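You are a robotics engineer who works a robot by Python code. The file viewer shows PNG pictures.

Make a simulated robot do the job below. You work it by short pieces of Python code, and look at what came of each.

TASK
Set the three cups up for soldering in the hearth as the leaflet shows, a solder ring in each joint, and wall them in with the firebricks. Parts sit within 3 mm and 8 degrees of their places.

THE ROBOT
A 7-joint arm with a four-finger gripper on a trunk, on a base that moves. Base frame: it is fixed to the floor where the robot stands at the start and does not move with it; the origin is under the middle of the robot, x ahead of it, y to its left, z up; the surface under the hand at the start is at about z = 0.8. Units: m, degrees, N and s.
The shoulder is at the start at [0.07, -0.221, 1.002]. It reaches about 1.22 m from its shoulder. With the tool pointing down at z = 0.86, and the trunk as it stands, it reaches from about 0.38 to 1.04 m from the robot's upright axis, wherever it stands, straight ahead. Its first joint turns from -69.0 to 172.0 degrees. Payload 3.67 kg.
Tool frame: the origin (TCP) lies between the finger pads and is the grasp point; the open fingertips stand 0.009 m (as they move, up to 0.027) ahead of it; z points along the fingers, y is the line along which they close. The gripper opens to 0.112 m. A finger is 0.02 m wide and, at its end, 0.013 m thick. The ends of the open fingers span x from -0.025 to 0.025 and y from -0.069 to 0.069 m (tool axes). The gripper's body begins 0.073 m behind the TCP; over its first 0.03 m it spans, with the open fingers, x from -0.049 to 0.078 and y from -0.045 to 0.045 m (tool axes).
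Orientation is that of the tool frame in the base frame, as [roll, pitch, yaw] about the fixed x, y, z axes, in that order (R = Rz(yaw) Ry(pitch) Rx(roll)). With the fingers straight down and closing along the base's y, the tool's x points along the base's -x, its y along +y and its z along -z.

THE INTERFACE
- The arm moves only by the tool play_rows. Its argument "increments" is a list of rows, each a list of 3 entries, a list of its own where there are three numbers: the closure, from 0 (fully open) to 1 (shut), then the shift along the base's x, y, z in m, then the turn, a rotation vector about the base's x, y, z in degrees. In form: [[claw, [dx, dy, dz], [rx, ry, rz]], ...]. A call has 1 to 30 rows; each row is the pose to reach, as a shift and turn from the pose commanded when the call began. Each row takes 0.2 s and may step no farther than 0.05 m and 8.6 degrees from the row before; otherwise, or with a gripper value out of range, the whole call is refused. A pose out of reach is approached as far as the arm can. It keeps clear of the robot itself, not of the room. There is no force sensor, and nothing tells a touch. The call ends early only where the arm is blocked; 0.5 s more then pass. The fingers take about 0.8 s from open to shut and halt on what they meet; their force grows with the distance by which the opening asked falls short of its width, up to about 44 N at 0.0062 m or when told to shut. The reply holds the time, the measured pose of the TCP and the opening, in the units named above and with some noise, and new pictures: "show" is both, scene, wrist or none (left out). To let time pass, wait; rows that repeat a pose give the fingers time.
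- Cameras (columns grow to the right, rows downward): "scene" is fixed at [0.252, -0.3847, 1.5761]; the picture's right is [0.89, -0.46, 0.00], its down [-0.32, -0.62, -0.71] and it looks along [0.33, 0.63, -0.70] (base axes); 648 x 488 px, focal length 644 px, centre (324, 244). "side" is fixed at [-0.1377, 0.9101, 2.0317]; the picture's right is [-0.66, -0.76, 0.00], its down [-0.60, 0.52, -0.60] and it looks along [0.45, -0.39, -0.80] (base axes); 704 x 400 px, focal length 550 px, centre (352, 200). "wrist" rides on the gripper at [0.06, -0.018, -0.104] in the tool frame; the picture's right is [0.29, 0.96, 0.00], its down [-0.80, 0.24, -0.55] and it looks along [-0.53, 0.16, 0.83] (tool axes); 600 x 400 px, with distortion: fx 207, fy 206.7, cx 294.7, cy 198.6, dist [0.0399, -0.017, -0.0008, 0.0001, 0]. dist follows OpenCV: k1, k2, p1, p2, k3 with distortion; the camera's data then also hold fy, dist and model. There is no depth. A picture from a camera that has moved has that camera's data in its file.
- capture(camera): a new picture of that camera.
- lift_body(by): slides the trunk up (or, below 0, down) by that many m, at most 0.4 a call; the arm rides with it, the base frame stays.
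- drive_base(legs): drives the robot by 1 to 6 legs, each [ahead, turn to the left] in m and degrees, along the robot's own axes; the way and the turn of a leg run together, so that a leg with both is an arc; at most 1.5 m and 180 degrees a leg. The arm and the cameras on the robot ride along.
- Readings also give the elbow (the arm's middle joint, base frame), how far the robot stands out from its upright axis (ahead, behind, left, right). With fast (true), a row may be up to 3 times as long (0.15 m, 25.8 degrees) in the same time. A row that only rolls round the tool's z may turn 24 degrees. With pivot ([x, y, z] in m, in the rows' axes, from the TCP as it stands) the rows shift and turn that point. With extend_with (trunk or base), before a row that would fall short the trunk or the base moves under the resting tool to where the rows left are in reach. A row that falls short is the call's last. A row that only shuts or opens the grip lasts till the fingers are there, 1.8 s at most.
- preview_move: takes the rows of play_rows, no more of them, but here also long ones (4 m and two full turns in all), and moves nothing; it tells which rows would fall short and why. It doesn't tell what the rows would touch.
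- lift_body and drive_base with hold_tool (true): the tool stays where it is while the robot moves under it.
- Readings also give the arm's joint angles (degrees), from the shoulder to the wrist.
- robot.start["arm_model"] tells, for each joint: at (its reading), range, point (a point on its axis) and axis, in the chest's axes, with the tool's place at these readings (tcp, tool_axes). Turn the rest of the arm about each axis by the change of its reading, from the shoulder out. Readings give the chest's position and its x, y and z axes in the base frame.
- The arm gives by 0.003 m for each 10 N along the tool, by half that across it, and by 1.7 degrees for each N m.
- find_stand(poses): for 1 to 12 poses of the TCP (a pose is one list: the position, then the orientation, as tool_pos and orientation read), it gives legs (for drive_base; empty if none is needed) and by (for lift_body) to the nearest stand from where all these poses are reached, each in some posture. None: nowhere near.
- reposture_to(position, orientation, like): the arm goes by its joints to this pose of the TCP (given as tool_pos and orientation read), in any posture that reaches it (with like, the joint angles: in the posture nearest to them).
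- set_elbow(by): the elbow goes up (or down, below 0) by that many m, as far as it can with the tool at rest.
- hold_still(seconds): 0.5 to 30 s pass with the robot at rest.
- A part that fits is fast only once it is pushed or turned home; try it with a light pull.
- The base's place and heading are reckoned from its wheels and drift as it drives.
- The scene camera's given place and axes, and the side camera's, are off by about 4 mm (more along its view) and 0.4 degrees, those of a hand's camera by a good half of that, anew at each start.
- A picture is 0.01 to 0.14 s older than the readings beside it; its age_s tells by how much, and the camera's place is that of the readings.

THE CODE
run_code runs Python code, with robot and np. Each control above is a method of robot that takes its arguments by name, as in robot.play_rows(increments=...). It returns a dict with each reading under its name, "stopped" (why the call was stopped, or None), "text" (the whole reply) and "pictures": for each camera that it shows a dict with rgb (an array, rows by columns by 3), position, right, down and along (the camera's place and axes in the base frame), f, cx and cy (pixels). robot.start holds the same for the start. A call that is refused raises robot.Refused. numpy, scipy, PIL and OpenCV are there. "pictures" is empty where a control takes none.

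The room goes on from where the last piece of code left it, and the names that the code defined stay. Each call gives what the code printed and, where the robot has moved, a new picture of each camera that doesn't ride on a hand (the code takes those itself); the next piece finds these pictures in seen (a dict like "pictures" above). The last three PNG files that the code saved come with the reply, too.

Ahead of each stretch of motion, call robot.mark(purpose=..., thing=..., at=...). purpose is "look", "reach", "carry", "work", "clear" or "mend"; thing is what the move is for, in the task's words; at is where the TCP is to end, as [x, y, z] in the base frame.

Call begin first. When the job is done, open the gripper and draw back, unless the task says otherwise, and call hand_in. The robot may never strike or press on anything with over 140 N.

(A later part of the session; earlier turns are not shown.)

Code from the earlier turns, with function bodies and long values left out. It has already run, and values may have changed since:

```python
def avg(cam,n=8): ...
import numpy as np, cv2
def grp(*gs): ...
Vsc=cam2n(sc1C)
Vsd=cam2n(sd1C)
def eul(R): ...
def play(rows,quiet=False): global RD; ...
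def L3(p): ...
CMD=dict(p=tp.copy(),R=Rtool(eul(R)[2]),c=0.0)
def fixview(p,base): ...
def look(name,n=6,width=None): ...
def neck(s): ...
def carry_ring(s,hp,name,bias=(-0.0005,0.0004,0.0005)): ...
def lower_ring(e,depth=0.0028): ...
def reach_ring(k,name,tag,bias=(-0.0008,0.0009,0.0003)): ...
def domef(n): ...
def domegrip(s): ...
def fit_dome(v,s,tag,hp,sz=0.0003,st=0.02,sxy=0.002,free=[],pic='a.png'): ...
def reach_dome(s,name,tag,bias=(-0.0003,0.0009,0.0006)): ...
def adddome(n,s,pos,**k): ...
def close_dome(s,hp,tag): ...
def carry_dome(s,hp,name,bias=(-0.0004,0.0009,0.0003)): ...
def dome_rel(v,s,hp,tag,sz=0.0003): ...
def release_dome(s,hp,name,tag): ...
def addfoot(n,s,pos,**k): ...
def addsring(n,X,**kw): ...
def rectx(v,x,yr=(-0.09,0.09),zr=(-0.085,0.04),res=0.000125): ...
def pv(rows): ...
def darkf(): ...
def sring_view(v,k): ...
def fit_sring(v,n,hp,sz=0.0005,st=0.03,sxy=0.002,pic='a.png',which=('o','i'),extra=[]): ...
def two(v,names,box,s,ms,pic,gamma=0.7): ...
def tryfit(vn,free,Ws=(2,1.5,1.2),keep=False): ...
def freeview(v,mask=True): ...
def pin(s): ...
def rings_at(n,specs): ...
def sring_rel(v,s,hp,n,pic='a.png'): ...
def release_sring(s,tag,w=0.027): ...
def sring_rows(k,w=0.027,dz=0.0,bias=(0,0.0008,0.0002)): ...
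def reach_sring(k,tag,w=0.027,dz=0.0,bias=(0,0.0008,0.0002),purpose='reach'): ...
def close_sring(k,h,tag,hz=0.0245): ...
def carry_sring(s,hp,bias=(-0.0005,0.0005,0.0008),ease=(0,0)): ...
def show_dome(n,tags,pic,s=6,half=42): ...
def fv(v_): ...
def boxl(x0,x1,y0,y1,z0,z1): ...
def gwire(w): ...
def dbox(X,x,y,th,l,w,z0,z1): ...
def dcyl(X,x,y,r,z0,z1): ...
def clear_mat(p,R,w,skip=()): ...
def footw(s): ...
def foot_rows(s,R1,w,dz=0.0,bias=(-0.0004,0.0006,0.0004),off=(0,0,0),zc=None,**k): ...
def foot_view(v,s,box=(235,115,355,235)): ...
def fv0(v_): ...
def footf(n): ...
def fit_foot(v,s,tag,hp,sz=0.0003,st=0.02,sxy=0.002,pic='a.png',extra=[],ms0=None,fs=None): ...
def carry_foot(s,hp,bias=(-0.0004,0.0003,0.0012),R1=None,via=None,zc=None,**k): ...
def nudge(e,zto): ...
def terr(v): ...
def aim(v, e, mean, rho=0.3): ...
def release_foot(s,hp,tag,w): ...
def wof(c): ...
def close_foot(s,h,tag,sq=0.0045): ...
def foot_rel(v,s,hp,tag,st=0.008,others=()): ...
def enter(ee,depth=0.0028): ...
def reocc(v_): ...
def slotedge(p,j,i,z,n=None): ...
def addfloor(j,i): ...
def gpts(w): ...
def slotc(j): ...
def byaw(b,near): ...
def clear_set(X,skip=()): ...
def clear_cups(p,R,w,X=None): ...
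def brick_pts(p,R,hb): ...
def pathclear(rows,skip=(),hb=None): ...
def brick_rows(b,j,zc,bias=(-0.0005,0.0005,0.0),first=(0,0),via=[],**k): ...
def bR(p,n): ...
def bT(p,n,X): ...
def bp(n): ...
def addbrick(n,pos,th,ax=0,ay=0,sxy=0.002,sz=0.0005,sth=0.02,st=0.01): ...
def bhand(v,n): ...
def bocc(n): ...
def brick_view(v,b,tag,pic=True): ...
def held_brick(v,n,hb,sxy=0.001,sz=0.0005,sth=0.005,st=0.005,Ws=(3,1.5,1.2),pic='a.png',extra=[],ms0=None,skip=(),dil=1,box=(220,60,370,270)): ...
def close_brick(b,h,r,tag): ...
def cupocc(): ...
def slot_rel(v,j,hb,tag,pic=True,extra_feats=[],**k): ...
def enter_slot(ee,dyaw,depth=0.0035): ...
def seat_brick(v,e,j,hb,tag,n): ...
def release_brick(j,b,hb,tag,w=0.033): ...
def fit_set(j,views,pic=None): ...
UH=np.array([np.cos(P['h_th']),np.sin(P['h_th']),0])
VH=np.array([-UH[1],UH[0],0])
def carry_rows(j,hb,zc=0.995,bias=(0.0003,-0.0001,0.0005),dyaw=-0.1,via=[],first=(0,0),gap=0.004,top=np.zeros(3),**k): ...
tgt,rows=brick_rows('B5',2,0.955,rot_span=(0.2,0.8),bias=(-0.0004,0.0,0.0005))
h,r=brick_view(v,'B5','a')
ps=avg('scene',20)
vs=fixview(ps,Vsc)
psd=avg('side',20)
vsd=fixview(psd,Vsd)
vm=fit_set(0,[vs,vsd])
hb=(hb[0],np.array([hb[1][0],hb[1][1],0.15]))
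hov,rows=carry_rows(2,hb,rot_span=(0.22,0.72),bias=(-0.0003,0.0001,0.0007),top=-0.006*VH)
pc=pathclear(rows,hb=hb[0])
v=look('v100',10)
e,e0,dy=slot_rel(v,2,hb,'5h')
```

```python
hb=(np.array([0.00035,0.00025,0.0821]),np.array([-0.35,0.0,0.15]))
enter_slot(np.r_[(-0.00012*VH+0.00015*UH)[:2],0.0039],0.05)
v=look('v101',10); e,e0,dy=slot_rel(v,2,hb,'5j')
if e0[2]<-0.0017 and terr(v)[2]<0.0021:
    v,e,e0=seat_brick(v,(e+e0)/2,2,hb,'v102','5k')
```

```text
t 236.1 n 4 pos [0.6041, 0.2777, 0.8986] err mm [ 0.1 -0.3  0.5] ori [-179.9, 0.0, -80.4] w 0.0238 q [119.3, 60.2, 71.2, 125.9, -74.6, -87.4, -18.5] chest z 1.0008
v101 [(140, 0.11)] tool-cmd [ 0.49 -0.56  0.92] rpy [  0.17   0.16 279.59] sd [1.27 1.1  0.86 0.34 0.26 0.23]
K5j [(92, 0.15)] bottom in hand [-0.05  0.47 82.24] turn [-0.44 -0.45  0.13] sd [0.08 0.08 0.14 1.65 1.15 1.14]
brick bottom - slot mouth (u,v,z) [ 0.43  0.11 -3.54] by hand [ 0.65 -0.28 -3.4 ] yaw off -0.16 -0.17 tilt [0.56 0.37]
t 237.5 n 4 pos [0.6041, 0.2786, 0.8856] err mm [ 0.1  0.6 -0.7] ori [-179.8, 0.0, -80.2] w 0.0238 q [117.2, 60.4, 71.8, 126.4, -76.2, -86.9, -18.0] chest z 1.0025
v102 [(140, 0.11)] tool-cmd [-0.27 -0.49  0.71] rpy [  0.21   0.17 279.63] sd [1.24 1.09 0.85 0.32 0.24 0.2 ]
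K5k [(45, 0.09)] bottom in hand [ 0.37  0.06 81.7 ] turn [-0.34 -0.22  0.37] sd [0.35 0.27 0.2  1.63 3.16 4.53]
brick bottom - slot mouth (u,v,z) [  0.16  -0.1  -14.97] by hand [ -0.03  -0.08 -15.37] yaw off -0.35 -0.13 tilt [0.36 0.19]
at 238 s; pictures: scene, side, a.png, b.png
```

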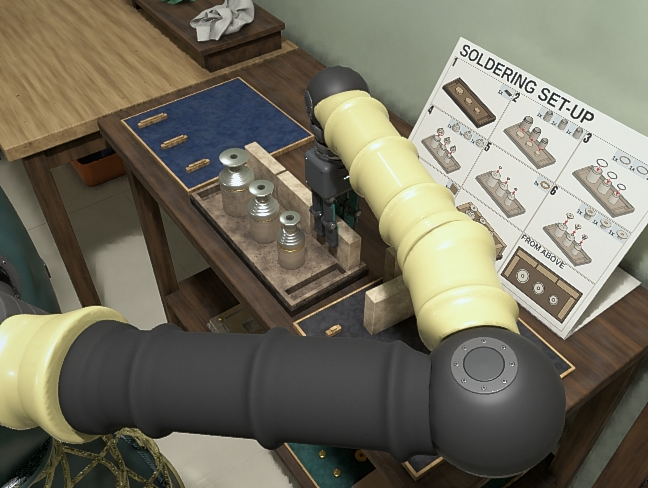

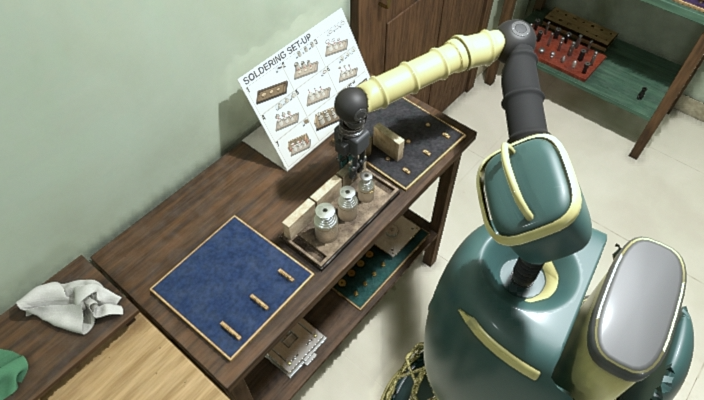

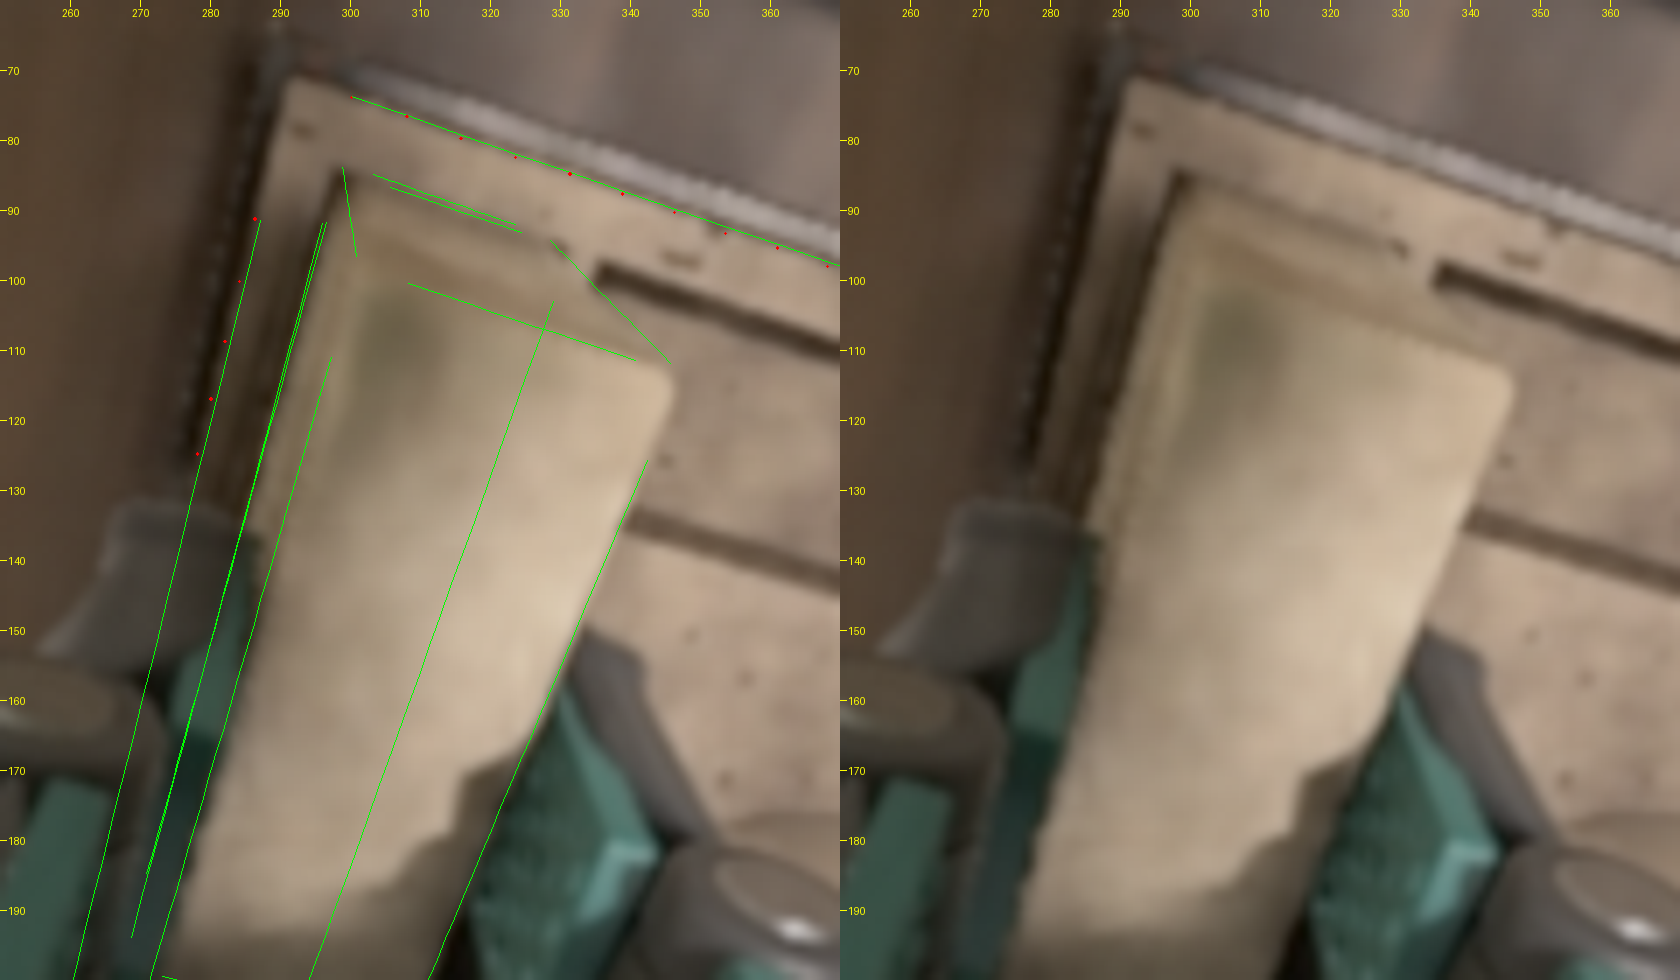

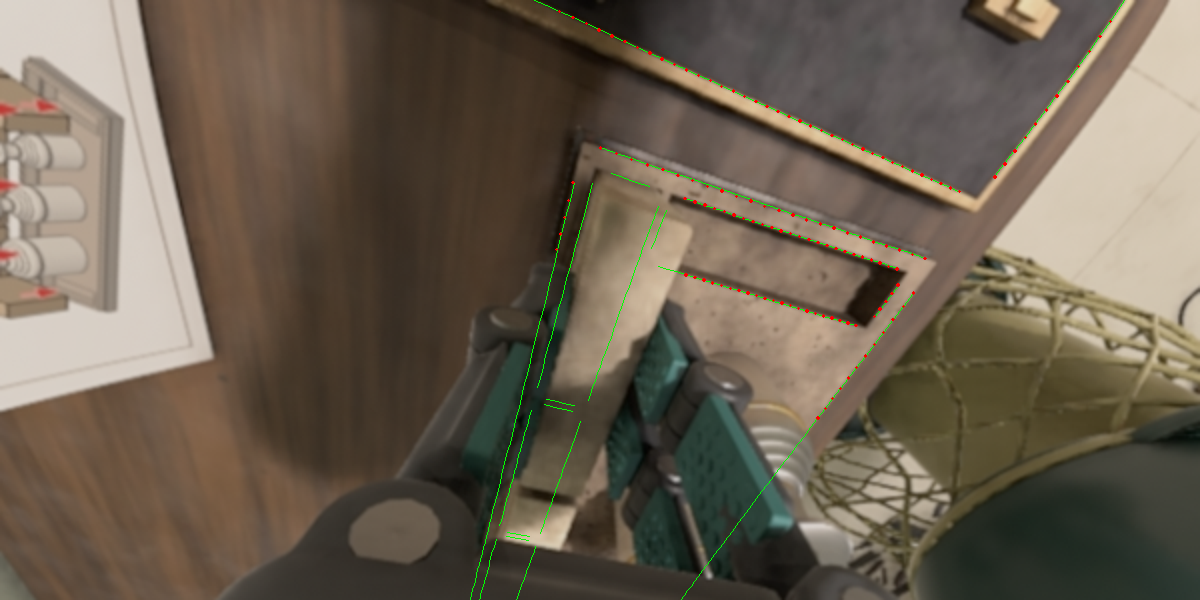

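```python
v=release_brick(2,'B5',hb,'v103',w=0.038)
tgt,rows=brick_rows('B2',3,0.952,rot_span=(0.14,0.84),bias=(-0.0003,0.0008,0.0005))
for c_,p_,R_ in rows: print(round(wof(c_),4),p_.round(4),eul(R_.as_matrix()).round(1))
```

```text
t 238.5 n 1 pos [0.604, 0.2778, 0.8855] err mm [-0.  -0.2 -0.8] ori [-180.0, 0.0, -80.4] w 0.0375 q [117.3, 60.5, 71.8, 126.3, -76.1, -87.0, -18.1] chest z 1.0025
v103 [(139, 0.11)] tool-cmd [ 0.08 -0.41  1.01] rpy [  0.15   0.18 279.59] sd [1.25 1.08 0.85 0.31 0.25 0.2 ]
S2 [(75, 0.12)] top - slot mouth [-0.01 -0.3  58.03] yaw off -0.62 tilt [ 1.78 -0.76]
25 every row is in reach {'B1': (12.5, 19), 'B2': (6.2, 19), 'cupS': (15.1, 1), 'set1': (29.5, 0), 'set2': (6.0, 0)}
0.038 [0.604  0.278  0.8874] [  0.    0.  279.7]
0.038 [0.604  0.278  0.8907] [  0.    0.  279.7]
0.038 [0.604  0.278  0.8963] [  0.    0.  279.7]
0.038 [0.604 0.278 0.904] [  0.    0.  279.7]
0.038 [0.604  0.278  0.9139] [  0.    0.  279.7]
0.038 [0.604  0.278  0.9261] [  0.    0.  278.5]
0.038 [0.6042 0.2764 0.9402] [  0.    0.  271.2]
0.038 [0.6056 0.2653 0.9505] [  0.    0.  263.1]
0.038 [0.6075 0.2496 0.9516] [  0.   0. 255.]
0.038 [0.6094 0.2338 0.9514] [  0.   0. 247.]
0.038 [0.6113 0.2181 0.9512] [  0.    0.  238.9]
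0.038 [0.6133 0.2023 0.951 ] [  0.    0.  230.8]
0.038 [0.6152 0.1865 0.9508] [ -0.    0.  222.7]
0.038 [0.6171 0.1708 0.9506] [  0.    0.  214.6]
0.038 [0.619  0.155  0.9504] [  0.    0.  206.5]
0.038 [0.621  0.1392 0.9502] [ -0.    0.  198.4]
0.038 [0.6227 0.1249 0.9446] [ -0.    0.  190.3]
0.038 [0.6234 0.1195 0.9317] [  0.    0.  184.5]
0.038 [0.6234 0.1193 0.9196] [  0.    0.  184.5]
0.038 [0.6234 0.1193 0.9096] [  0.    0.  184.5]
0.038 [0.6234 0.1193 0.9019] [  0.    0.  184.5]
0.038 [0.6234 0.1193 0.8964] [  0.    0.  184.5]
0.038 [0.6234 0.1193 0.8931] [  0.    0.  184.5]
0.038 [0.6234 0.1193 0.892 ] [  0.    0.  184.5]
0.038 [0.6234 0.1193 0.89  ] [  0.    0.  184.5]
at 239 s; pictures: scene, side, a.png
```

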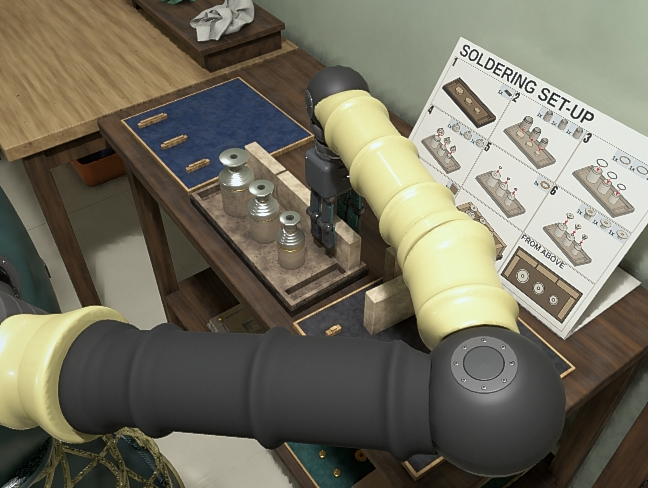

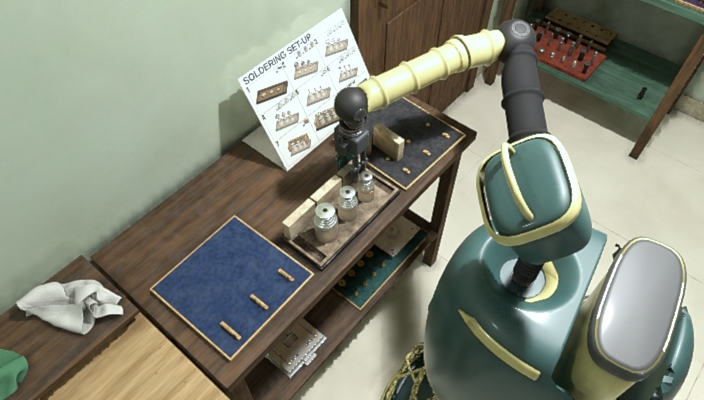

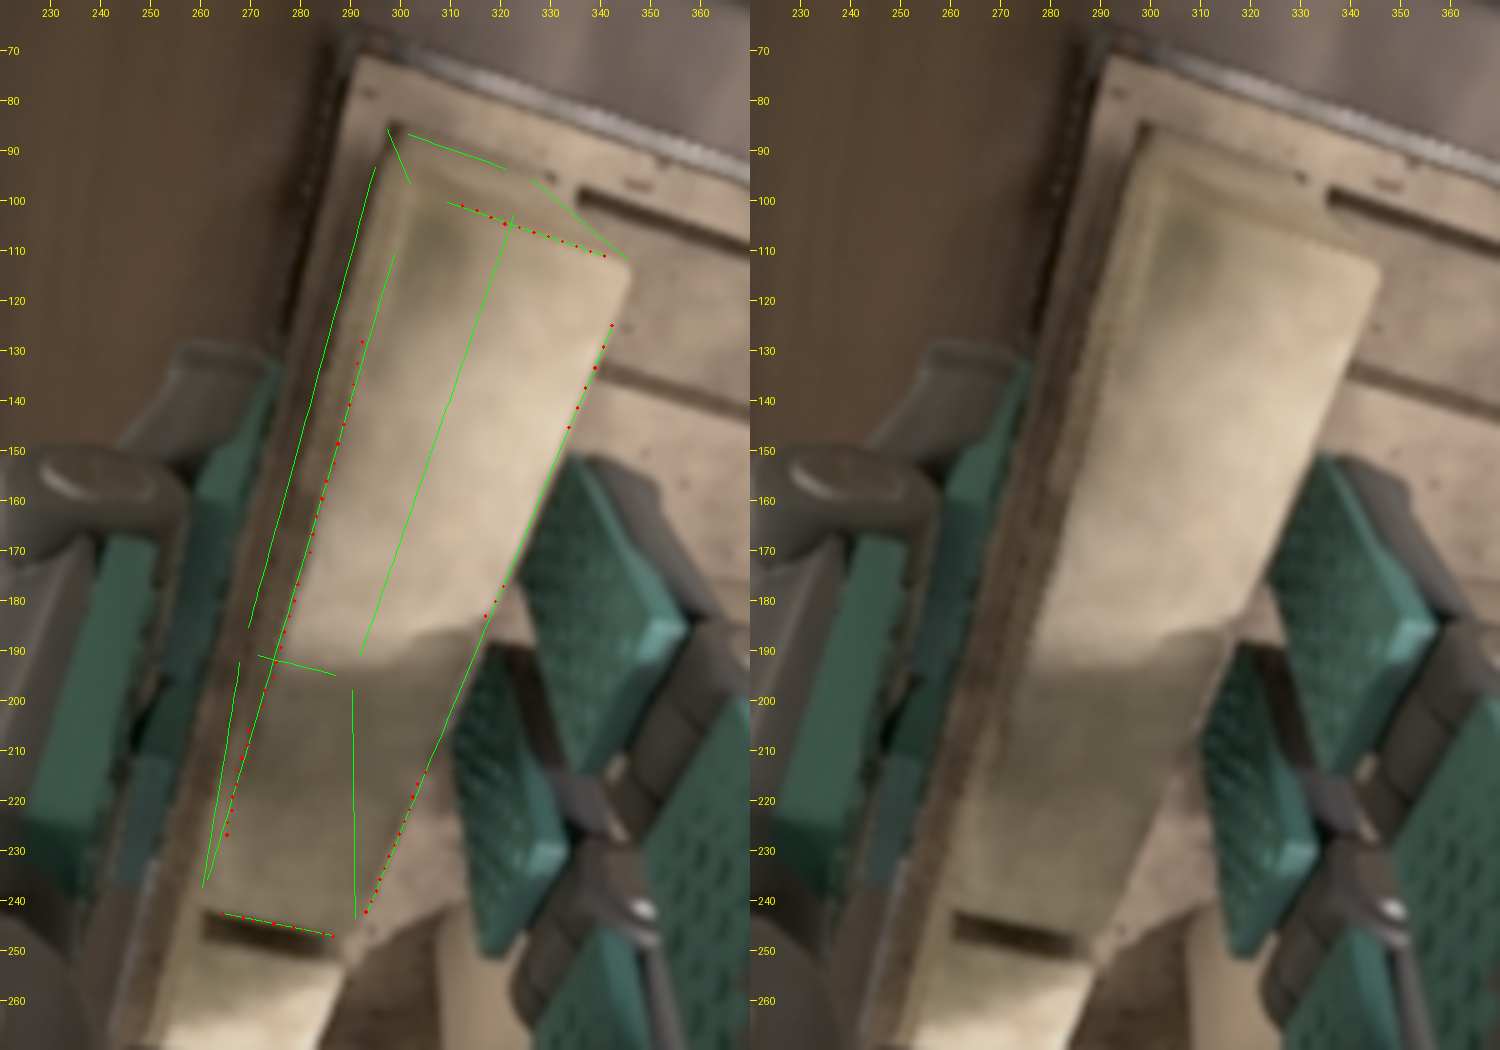

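```python
robot.mark(purpose='reach',thing='firebrick for the far side wall',at=L3(tgt)); play(rows)
v=look('v104',10); h,r=brick_view(v,'B2','a')
ps=avg('scene',20); vs=fixview(ps,Vsc); psd=avg('side',20); vsd=fixview(psd,Vsd)
vm=fit_set(2,[vs,vsd]); two(vs,grp('S2'),(265,175,385,295),7,vm[0][1],'c.png',gamma=0.8)
```

```text
t 243.9 n 25 pos [0.6235, 0.1192, 0.8895] err mm [ 0.1 -0.1 -0.5] ori [179.8, -0.1, -175.3] w 0.0375 q [126.9, 78.1, 63.5, 125.9, -78.3, -93.5, 60.0] chest z 1.0022
v104 [(220, 0.13)] tool-cmd [-0.69  0.86  0.6 ] rpy [ -0.24  -0.08 184.63] sd [0.43 0.3  0.28 0.1  0.12 0.04]
K2a [(188, 0.19)] bottom in hand [-1.23 -0.47 82.62] turn [ 0.27 -0.21  0.14] map shift [ 0.73  0.02 -0.06]
S2 [(147, 0.08), (128, 0.17)] middle - its place (u,v,z) mm [-1.03 -0.37 -0.42] yaw -0.15 tilt [0.01 1.11]
at 244 s; pictures: scene, side, a.png, b.png, c.png
```

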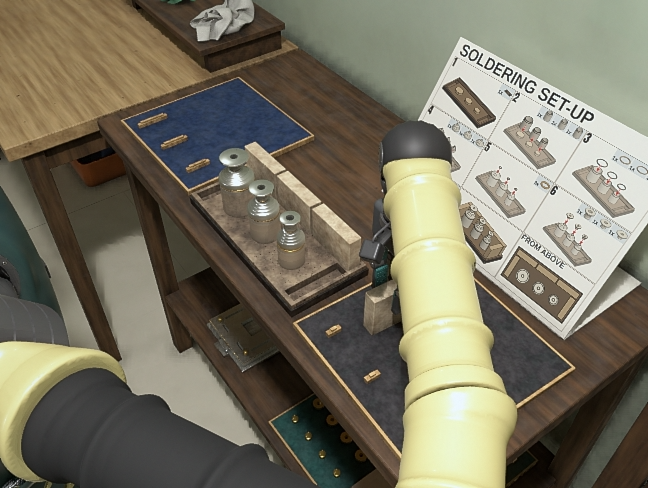

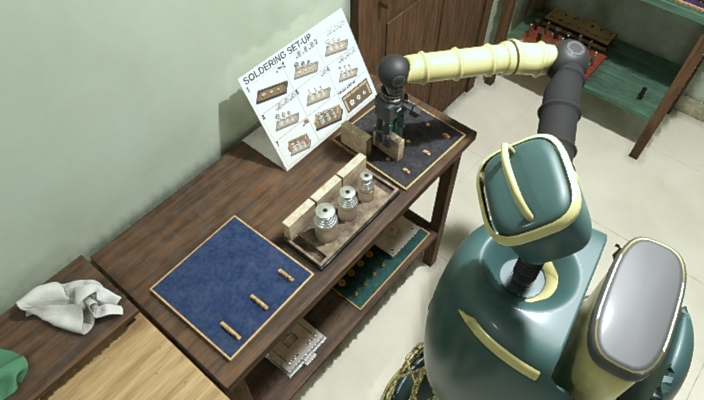

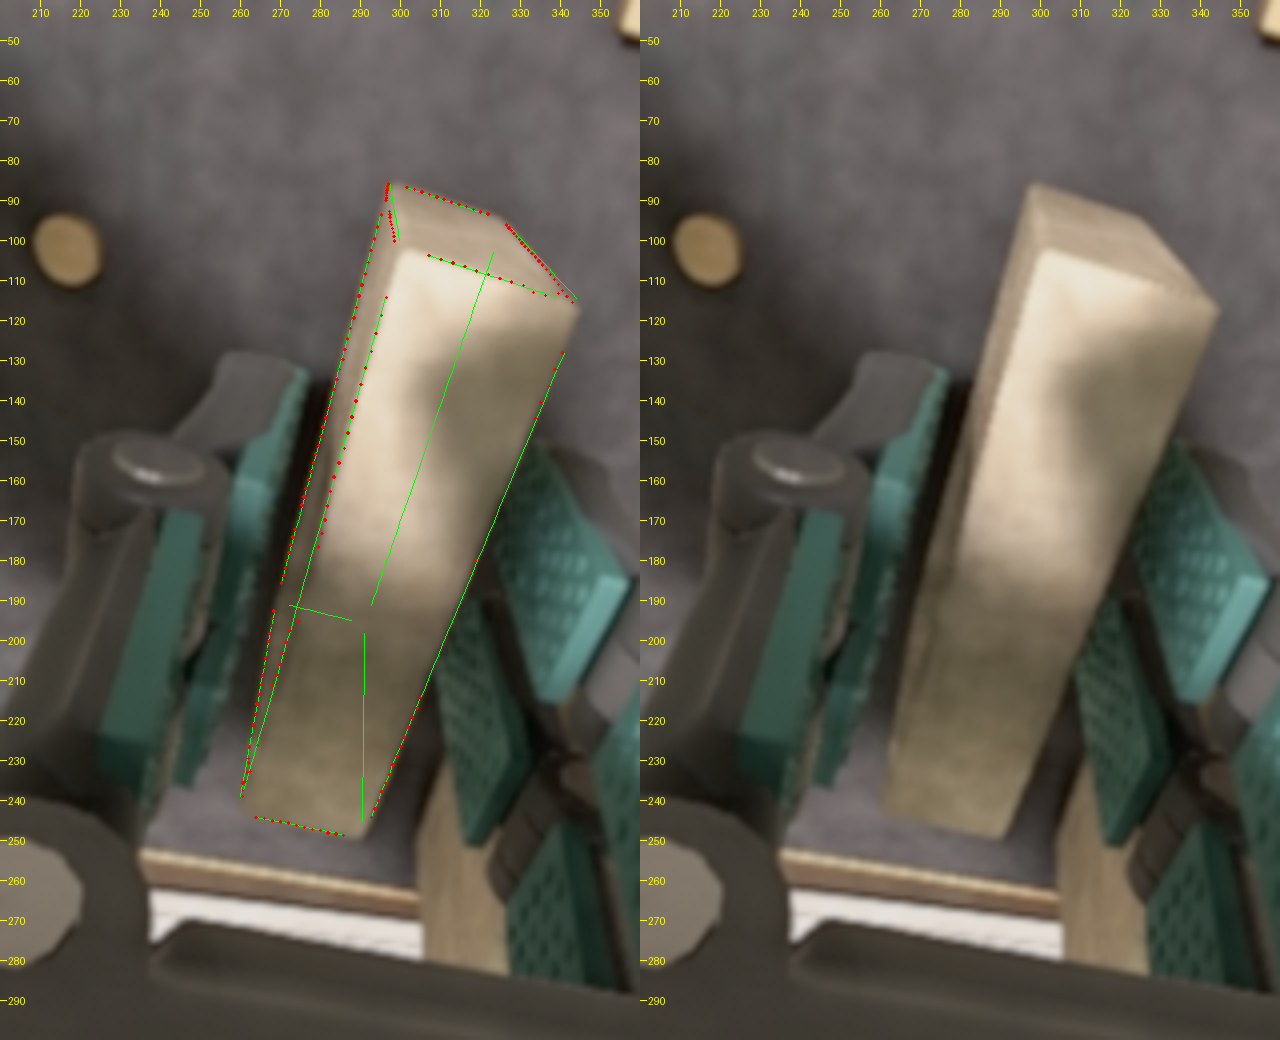

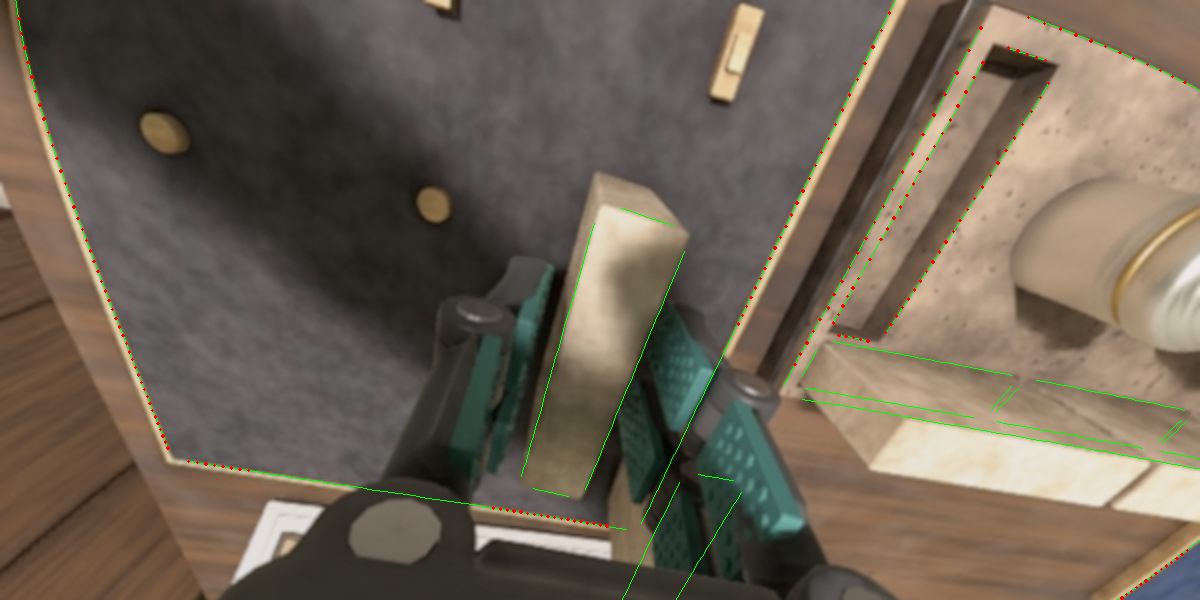

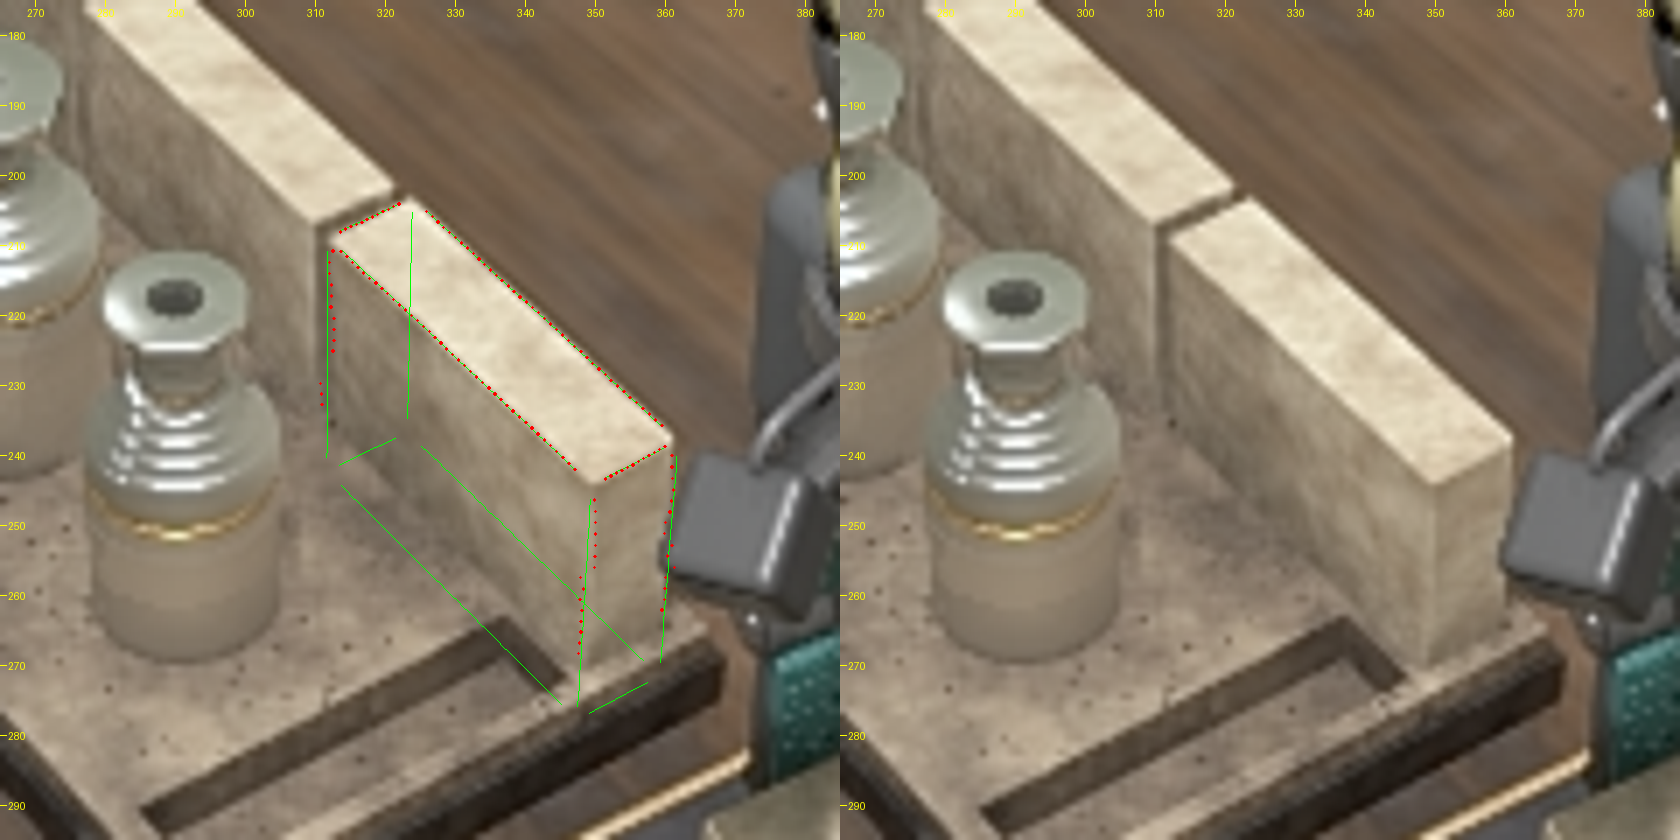

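```python
hb=close_brick('B2',h,r,'v105')
hb=(hb[0],np.array([hb[1][0],hb[1][1],0.15]))
hov,rows=carry_rows(3,hb,zc=1.037,rot_span=(0.22,0.65),bias=(-0.0001,0.0005,0.0007),top=0.016*VH-0.006*UH)
for c_,p_,R_ in rows: print(p_.round(4),eul(R_.as_matrix()).round(1),np.round([(p_-hov)@UH*1000,(p_-hov)@VH*1000],1))
```

```text
t 244.4 n 1 pos [0.6238, 0.1187, 0.8899] err mm [ 0.4 -0.6 -0.1] ori [179.7, -0.1, -175.3] w 0.0241 q [126.9, 78.1, 63.5, 125.9, -78.3, -93.6, 59.9] chest z 1.0022
v105 [(220, 0.13)] tool-cmd [-0.35  0.31  0.66] rpy [ -0.26  -0.11 184.62] sd [0.43 0.3  0.29 0.1  0.12 0.04]
K2g [(104, 0.21)] bottom in hand [-0.96  0.06 82.67] turn [-0.08 -0.22 -0.05] sd [0.08 0.08 0.13 1.36 1.13 1.09]
27 every row is in reach {'B1': (19.5, 0), 'cupL': (4.3, 25), 'cupM': (33.9, 13), 'set0': (4.3, 24)}
[0.6234 0.1193 0.8926] [  0.    0.  184.5] [  60.7 -406.5]
[0.6234 0.1193 0.9004] [  0.    0.  184.5] [  60.7 -406.5]
[0.6234 0.1193 0.9134] [  0.    0.  184.5] [  60.7 -406.5]
[0.6234 0.1193 0.9317] [  0.    0.  184.5] [  60.7 -406.5]
[0.6234 0.1193 0.9552] [  0.    0.  184.5] [  60.7 -406.5]
[0.6234 0.1193 0.9839] [  0.    0.  184.5] [  60.7 -406.5]
[0.6234 0.1194 1.0178] [  0.    0.  184.5] [  60.7 -406.4]
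[0.6146 0.1454 1.037 ] [  0.    0.  184.8] [  56.4 -379.3]
[0.6021 0.1825 1.037 ] [ -0.    0.  185.5] [  50.3 -340.6]
[0.5897 0.2196 1.037 ] [  0.    0.  186.2] [  44.2 -302. ]
[0.5772 0.2567 1.037 ] [ -0.    0.  186.9] [  38.1 -263.3]
[0.5647 0.2938 1.037 ] [ -0.    0.  187.5] [  32.  -224.7]
[0.5523 0.3309 1.037 ] [  0.    0.  188.2] [  25.9 -186. ]
[0.5398 0.368  1.037 ] [ -0.    0.  188.9] [  19.8 -147.4]
[0.5273 0.405  1.037 ] [  0.    0.  189.6] [  13.7 -108.7]
[0.5148 0.4421 1.037 ] [ -0.    0.  189.7] [  7.6 -70.1]
[0.5024 0.4792 1.037 ] [ -0.    0.  189.7] [  1.5 -31.4]
[0.4903 0.5153 1.0344] [ -0.    0.  189.7] [-4.4  6.2]
[0.4893 0.5208 1.0033] [ -0.    0.  189.7] [-4.4 11.8]
[0.4913 0.5175 0.9749] [ -0.    0.  189.7] [-3.1  8.2]
[0.4929 0.5148 0.9516] [ -0.    0.  189.7] [-2.   5.2]
[0.4941 0.5127 0.9335] [ -0.    0.  189.7] [-1.1  2.9]
[0.495  0.5112 0.9206] [ -0.    0.  189.7] [-0.5  1.3]
[0.4955 0.5103 0.9129] [ -0.    0.  189.7] [-0.1  0.3]
[0.4957 0.51   0.9103] [ -0.    0.  189.7] [0. 0.]
[0.4957 0.51   0.9073] [ -0.    0.  189.7] [0. 0.]
[0.4957 0.51   0.9063] [ -0.    0.  189.7] [0. 0.]
at 244 s; pictures: scene, side, a.png
```

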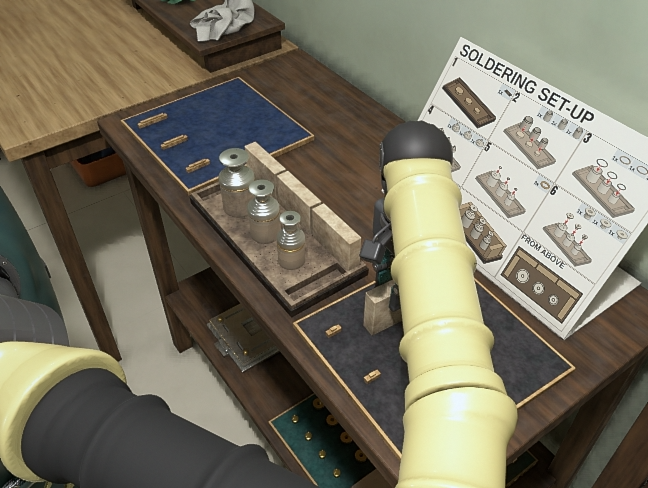

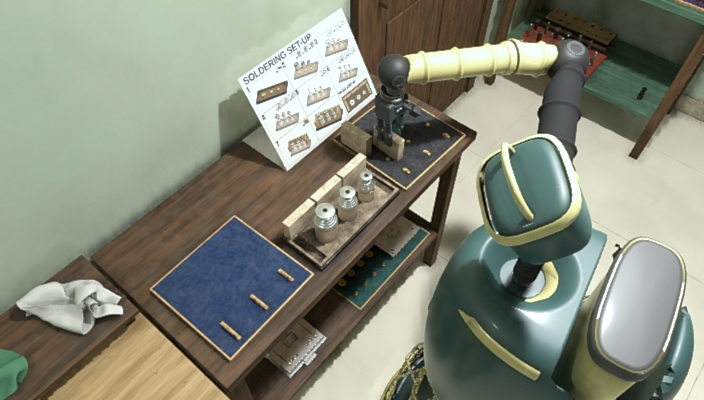

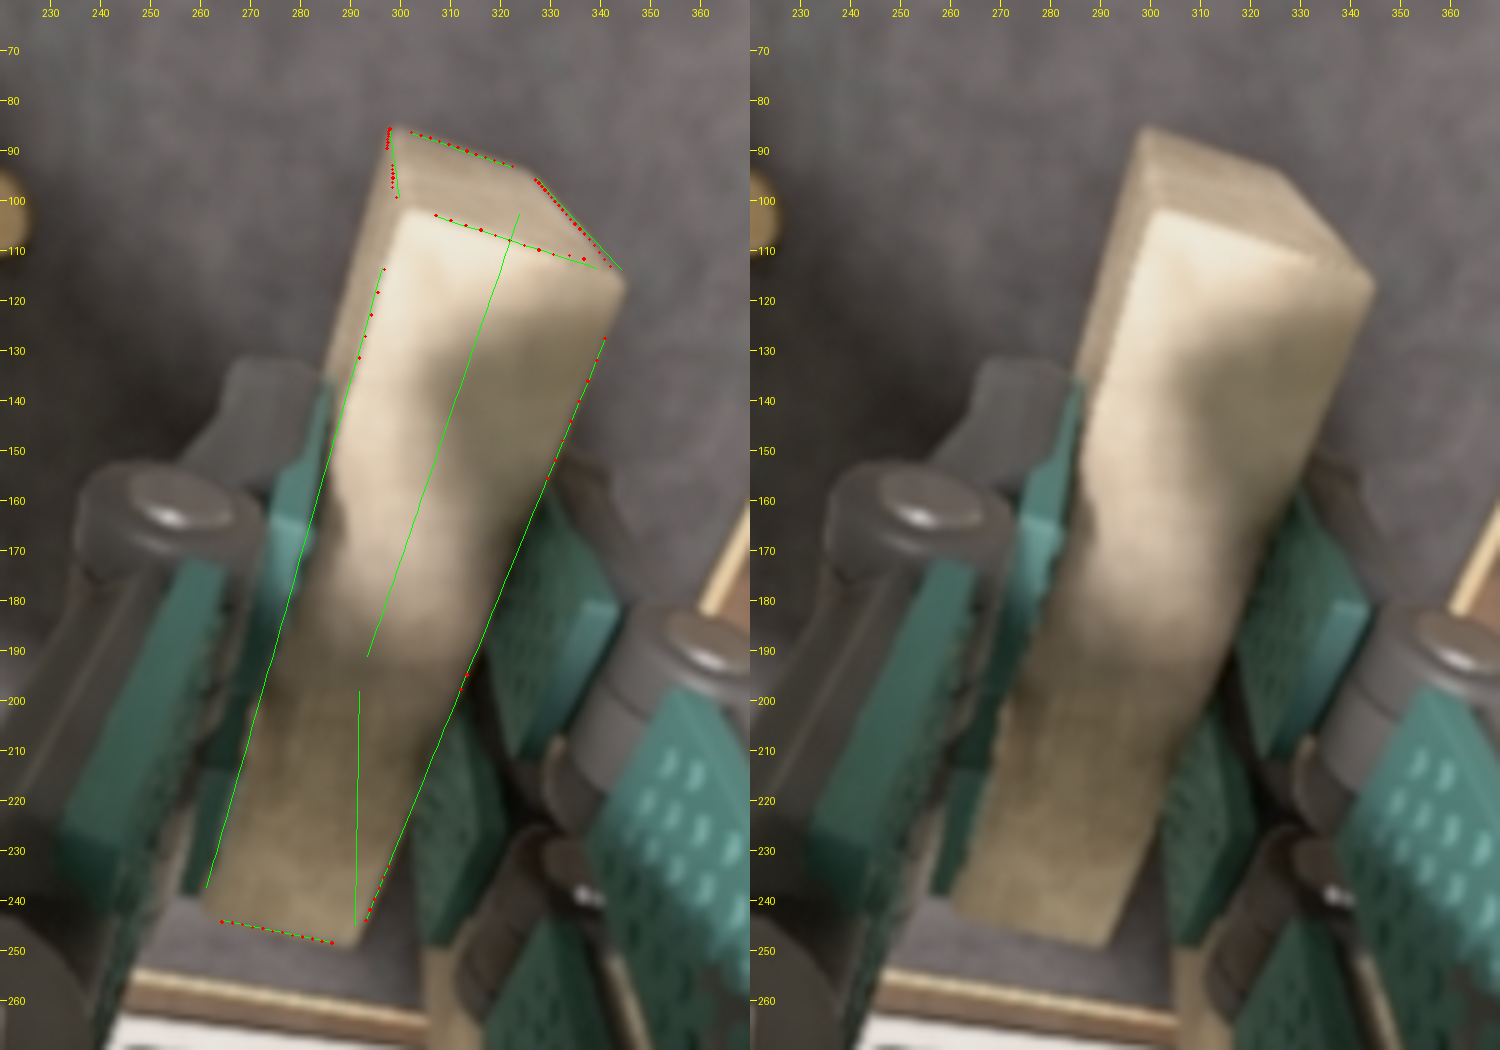

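```python
print(CMD, hov, len(rows))
print(np.round(np.array([r[1] for r in rows]),4))
import inspect
```

```text
{'p': array([0.6234, 0.1193, 0.89  ]), 'R': Rotation.from_matrix(array([[-0.9968, -0.0793, -0.    ],
                            [-0.0793,  0.9968,  0.    ],
                            [-0.    ,  0.    , -1.    ]])), 'c': 0.84375} [0.4957 0.51   0.9063] 27
[[0.6234 0.1193 0.8926]
 [0.6234 0.1193 0.9004]
 [0.6234 0.1193 0.9134]
 [0.6234 0.1193 0.9317]
 [0.6234 0.1193 0.9552]
 [0.6234 0.1193 0.9839]
 [0.6234 0.1194 1.0178]
 [0.6146 0.1454 1.037 ]
 [0.6021 0.1825 1.037 ]
 [0.5897 0.2196 1.037 ]
 [0.5772 0.2567 1.037 ]
 [0.5647 0.2938 1.037 ]
 [0.5523 0.3309 1.037 ]
 [0.5398 0.368  1.037 ]
 [0.5273 0.405  1.037 ]
 [0.5148 0.4421 1.037 ]
 [0.5024 0.4792 1.037 ]
 [0.4903 0.5153 1.0344]
 [0.4893 0.5208 1.0033]
 [0.4913 0.5175 0.9749]
 [0.4929 0.5148 0.9516]
 [0.4941 0.5127 0.9335]
 [0.495  0.5112 0.9206]
 [0.4955 0.5103 0.9129]
 [0.4957 0.51   0.9103]
 [0.4957 0.51   0.9073]
 [0.4957 0.51   0.9063]]
at 244 s; pictures: none, as the robot has not moved
```

```python
robot.mark(purpose='carry',thing='firebrick for the far side wall',at=L3(hov-[0,0,0.019]))
play(rows)
v=look('v106',10); e,e0,dy=slot_rel(v,3,hb,'2h')
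print(terr(v))
```

```text
t 250.1 n 27 pos [0.4963, 0.5097, 0.9059] err mm [ 0.6 -0.3 -0.4] ori [-179.9, -0.2, -170.4] w 0.0241 q [122.7, 29.8, 70.7, 122.6, -66.4, -74.2, 93.1] chest z 1.0021
v106 [(150, 0.07)] tool-cmd [-0.28 -0.16  0.54] rpy [  0.03  -0.09 189.57] sd [0.81 1.08 0.69 0.17 0.33 0.44]
K2h [(99, 0.16)] bottom in hand [-1.27  0.41 82.86] turn [-0.29 -0.36  0.02] sd [0.08 0.08 0.12 1.36 1.14 1.04]
brick bottom - slot mouth (u,v,z) [-0.11 -0.31  3.65] by hand [-0.42 -0.66  3.84] yaw off -0.07 -0.2 tilt [ 0.3  -0.22]
[-0.0003 -0.0002  0.0005]
at 250 s; pictures: scene, side, a.png, b.png
```

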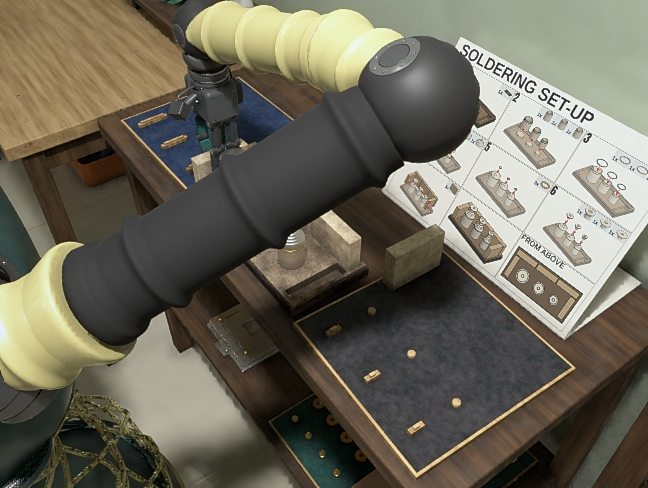

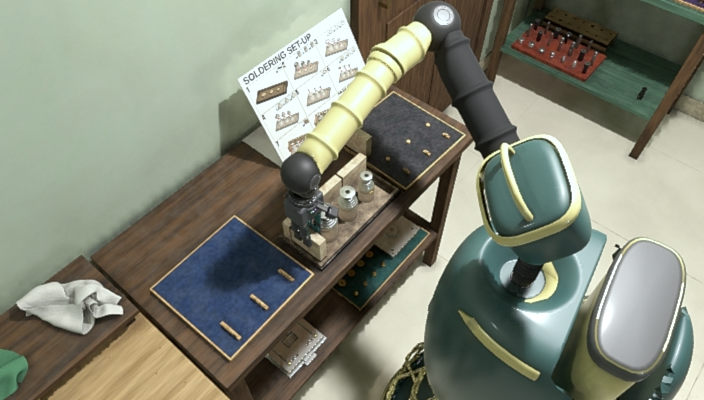

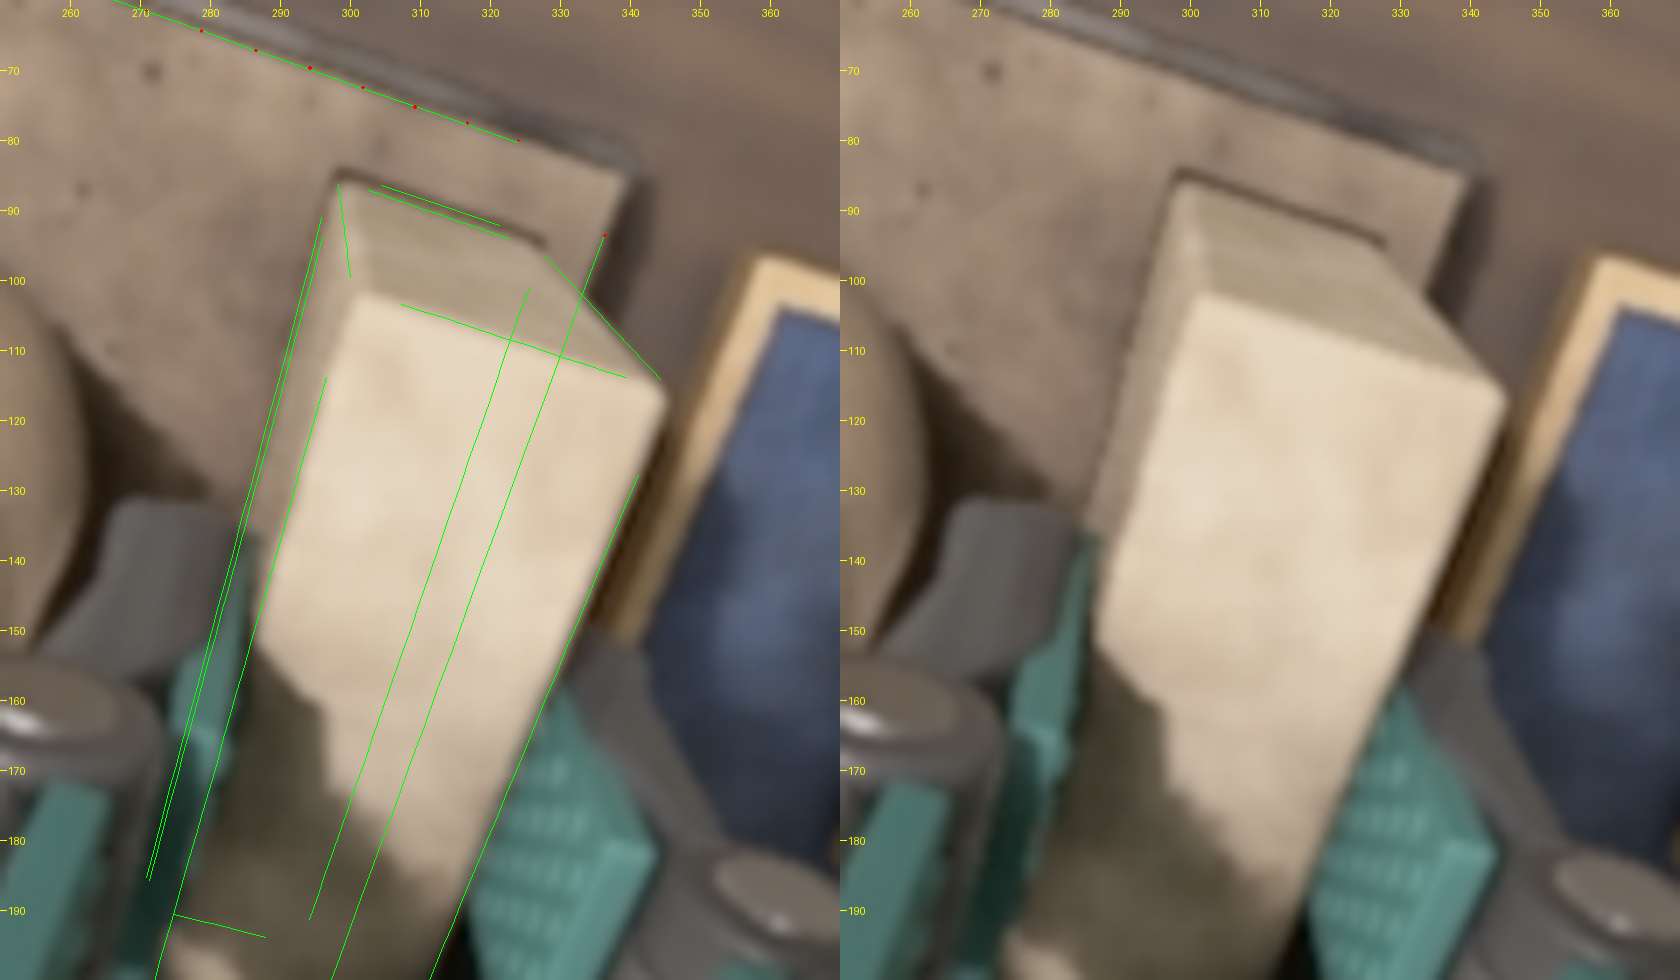

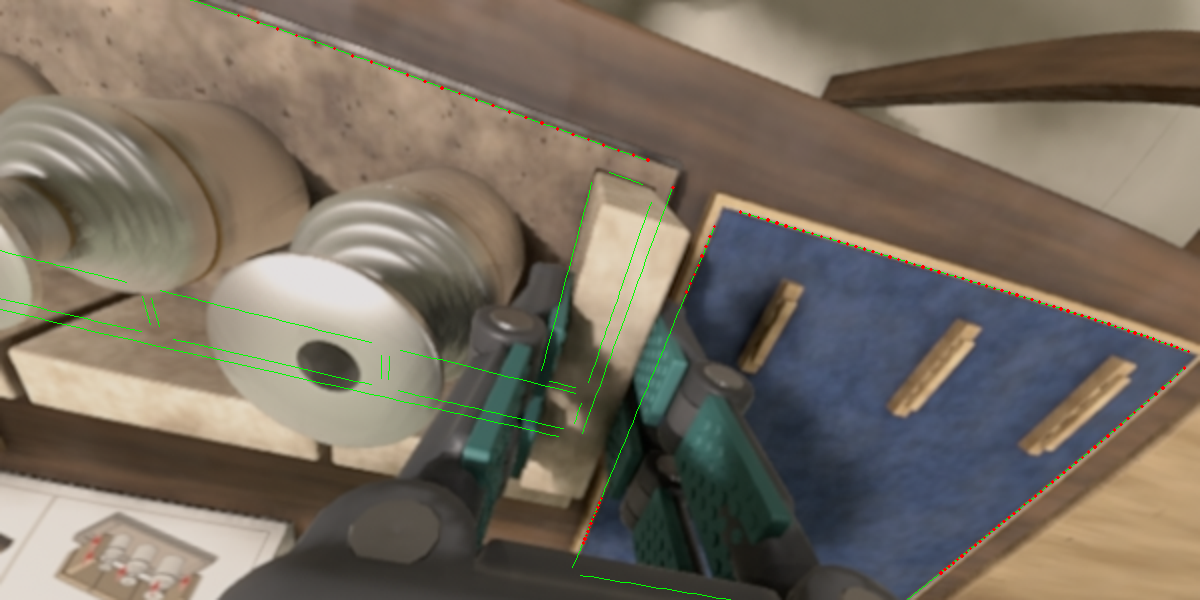

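```python
ee=aim(v,(e+e0)/2,(-0.0003,0.0003,0.0007)); print(ee*1000)
p0=CMD['p'].copy()
test=[(CMD['c'],p0-[0,0,d],CMD['R']) for d in (0.002,0.006,0.012,0.02)]
print(pathclear(test))
```

```text
[-0.1961 -0.2068  3.8554]
{'cupL': (5.0, 3), 'set0': (30.1, 0)}
at 250 s; pictures: none, as the robot has not moved
```

```python
enter_slot(np.r_[(-0.00025*VH-0.0002*UH)[:2],0.0038],-0.1)
v=look('v107',10); e,e0,dy=slot_rel(v,3,hb,'2i')
print(terr(v))
```

```text
t 251.3 n 4 pos [0.4948, 0.5103, 0.8993] err mm [-1.   0.   0.3] ori [180.0, -0.2, -170.4] w 0.0241 q [122.4, 29.6, 70.2, 122.8, -67.0, -73.6, 93.3] chest z 1.0021
v107 [(143, 0.07)] tool-cmd [-0.68  0.43  0.49] rpy [  0.01  -0.1  189.57] sd [0.81 1.08 0.69 0.17 0.32 0.44]
K2i [(98, 0.13)] bottom in hand [-1.56  0.3  83.09] turn [-0.16 -0.53  0.07] sd [0.07 0.08 0.13 1.35 1.11 1.02]
brick bottom - slot mouth (u,v,z) [ 0.06  0.5  -3.93] by hand [-0.53  0.26 -3.51] yaw off -0.11 -0.19 tilt [ 0.22 -0.4 ]
[-0.0007  0.0004  0.0005]
at 251 s; pictures: scene, side, a.png, b.png
```

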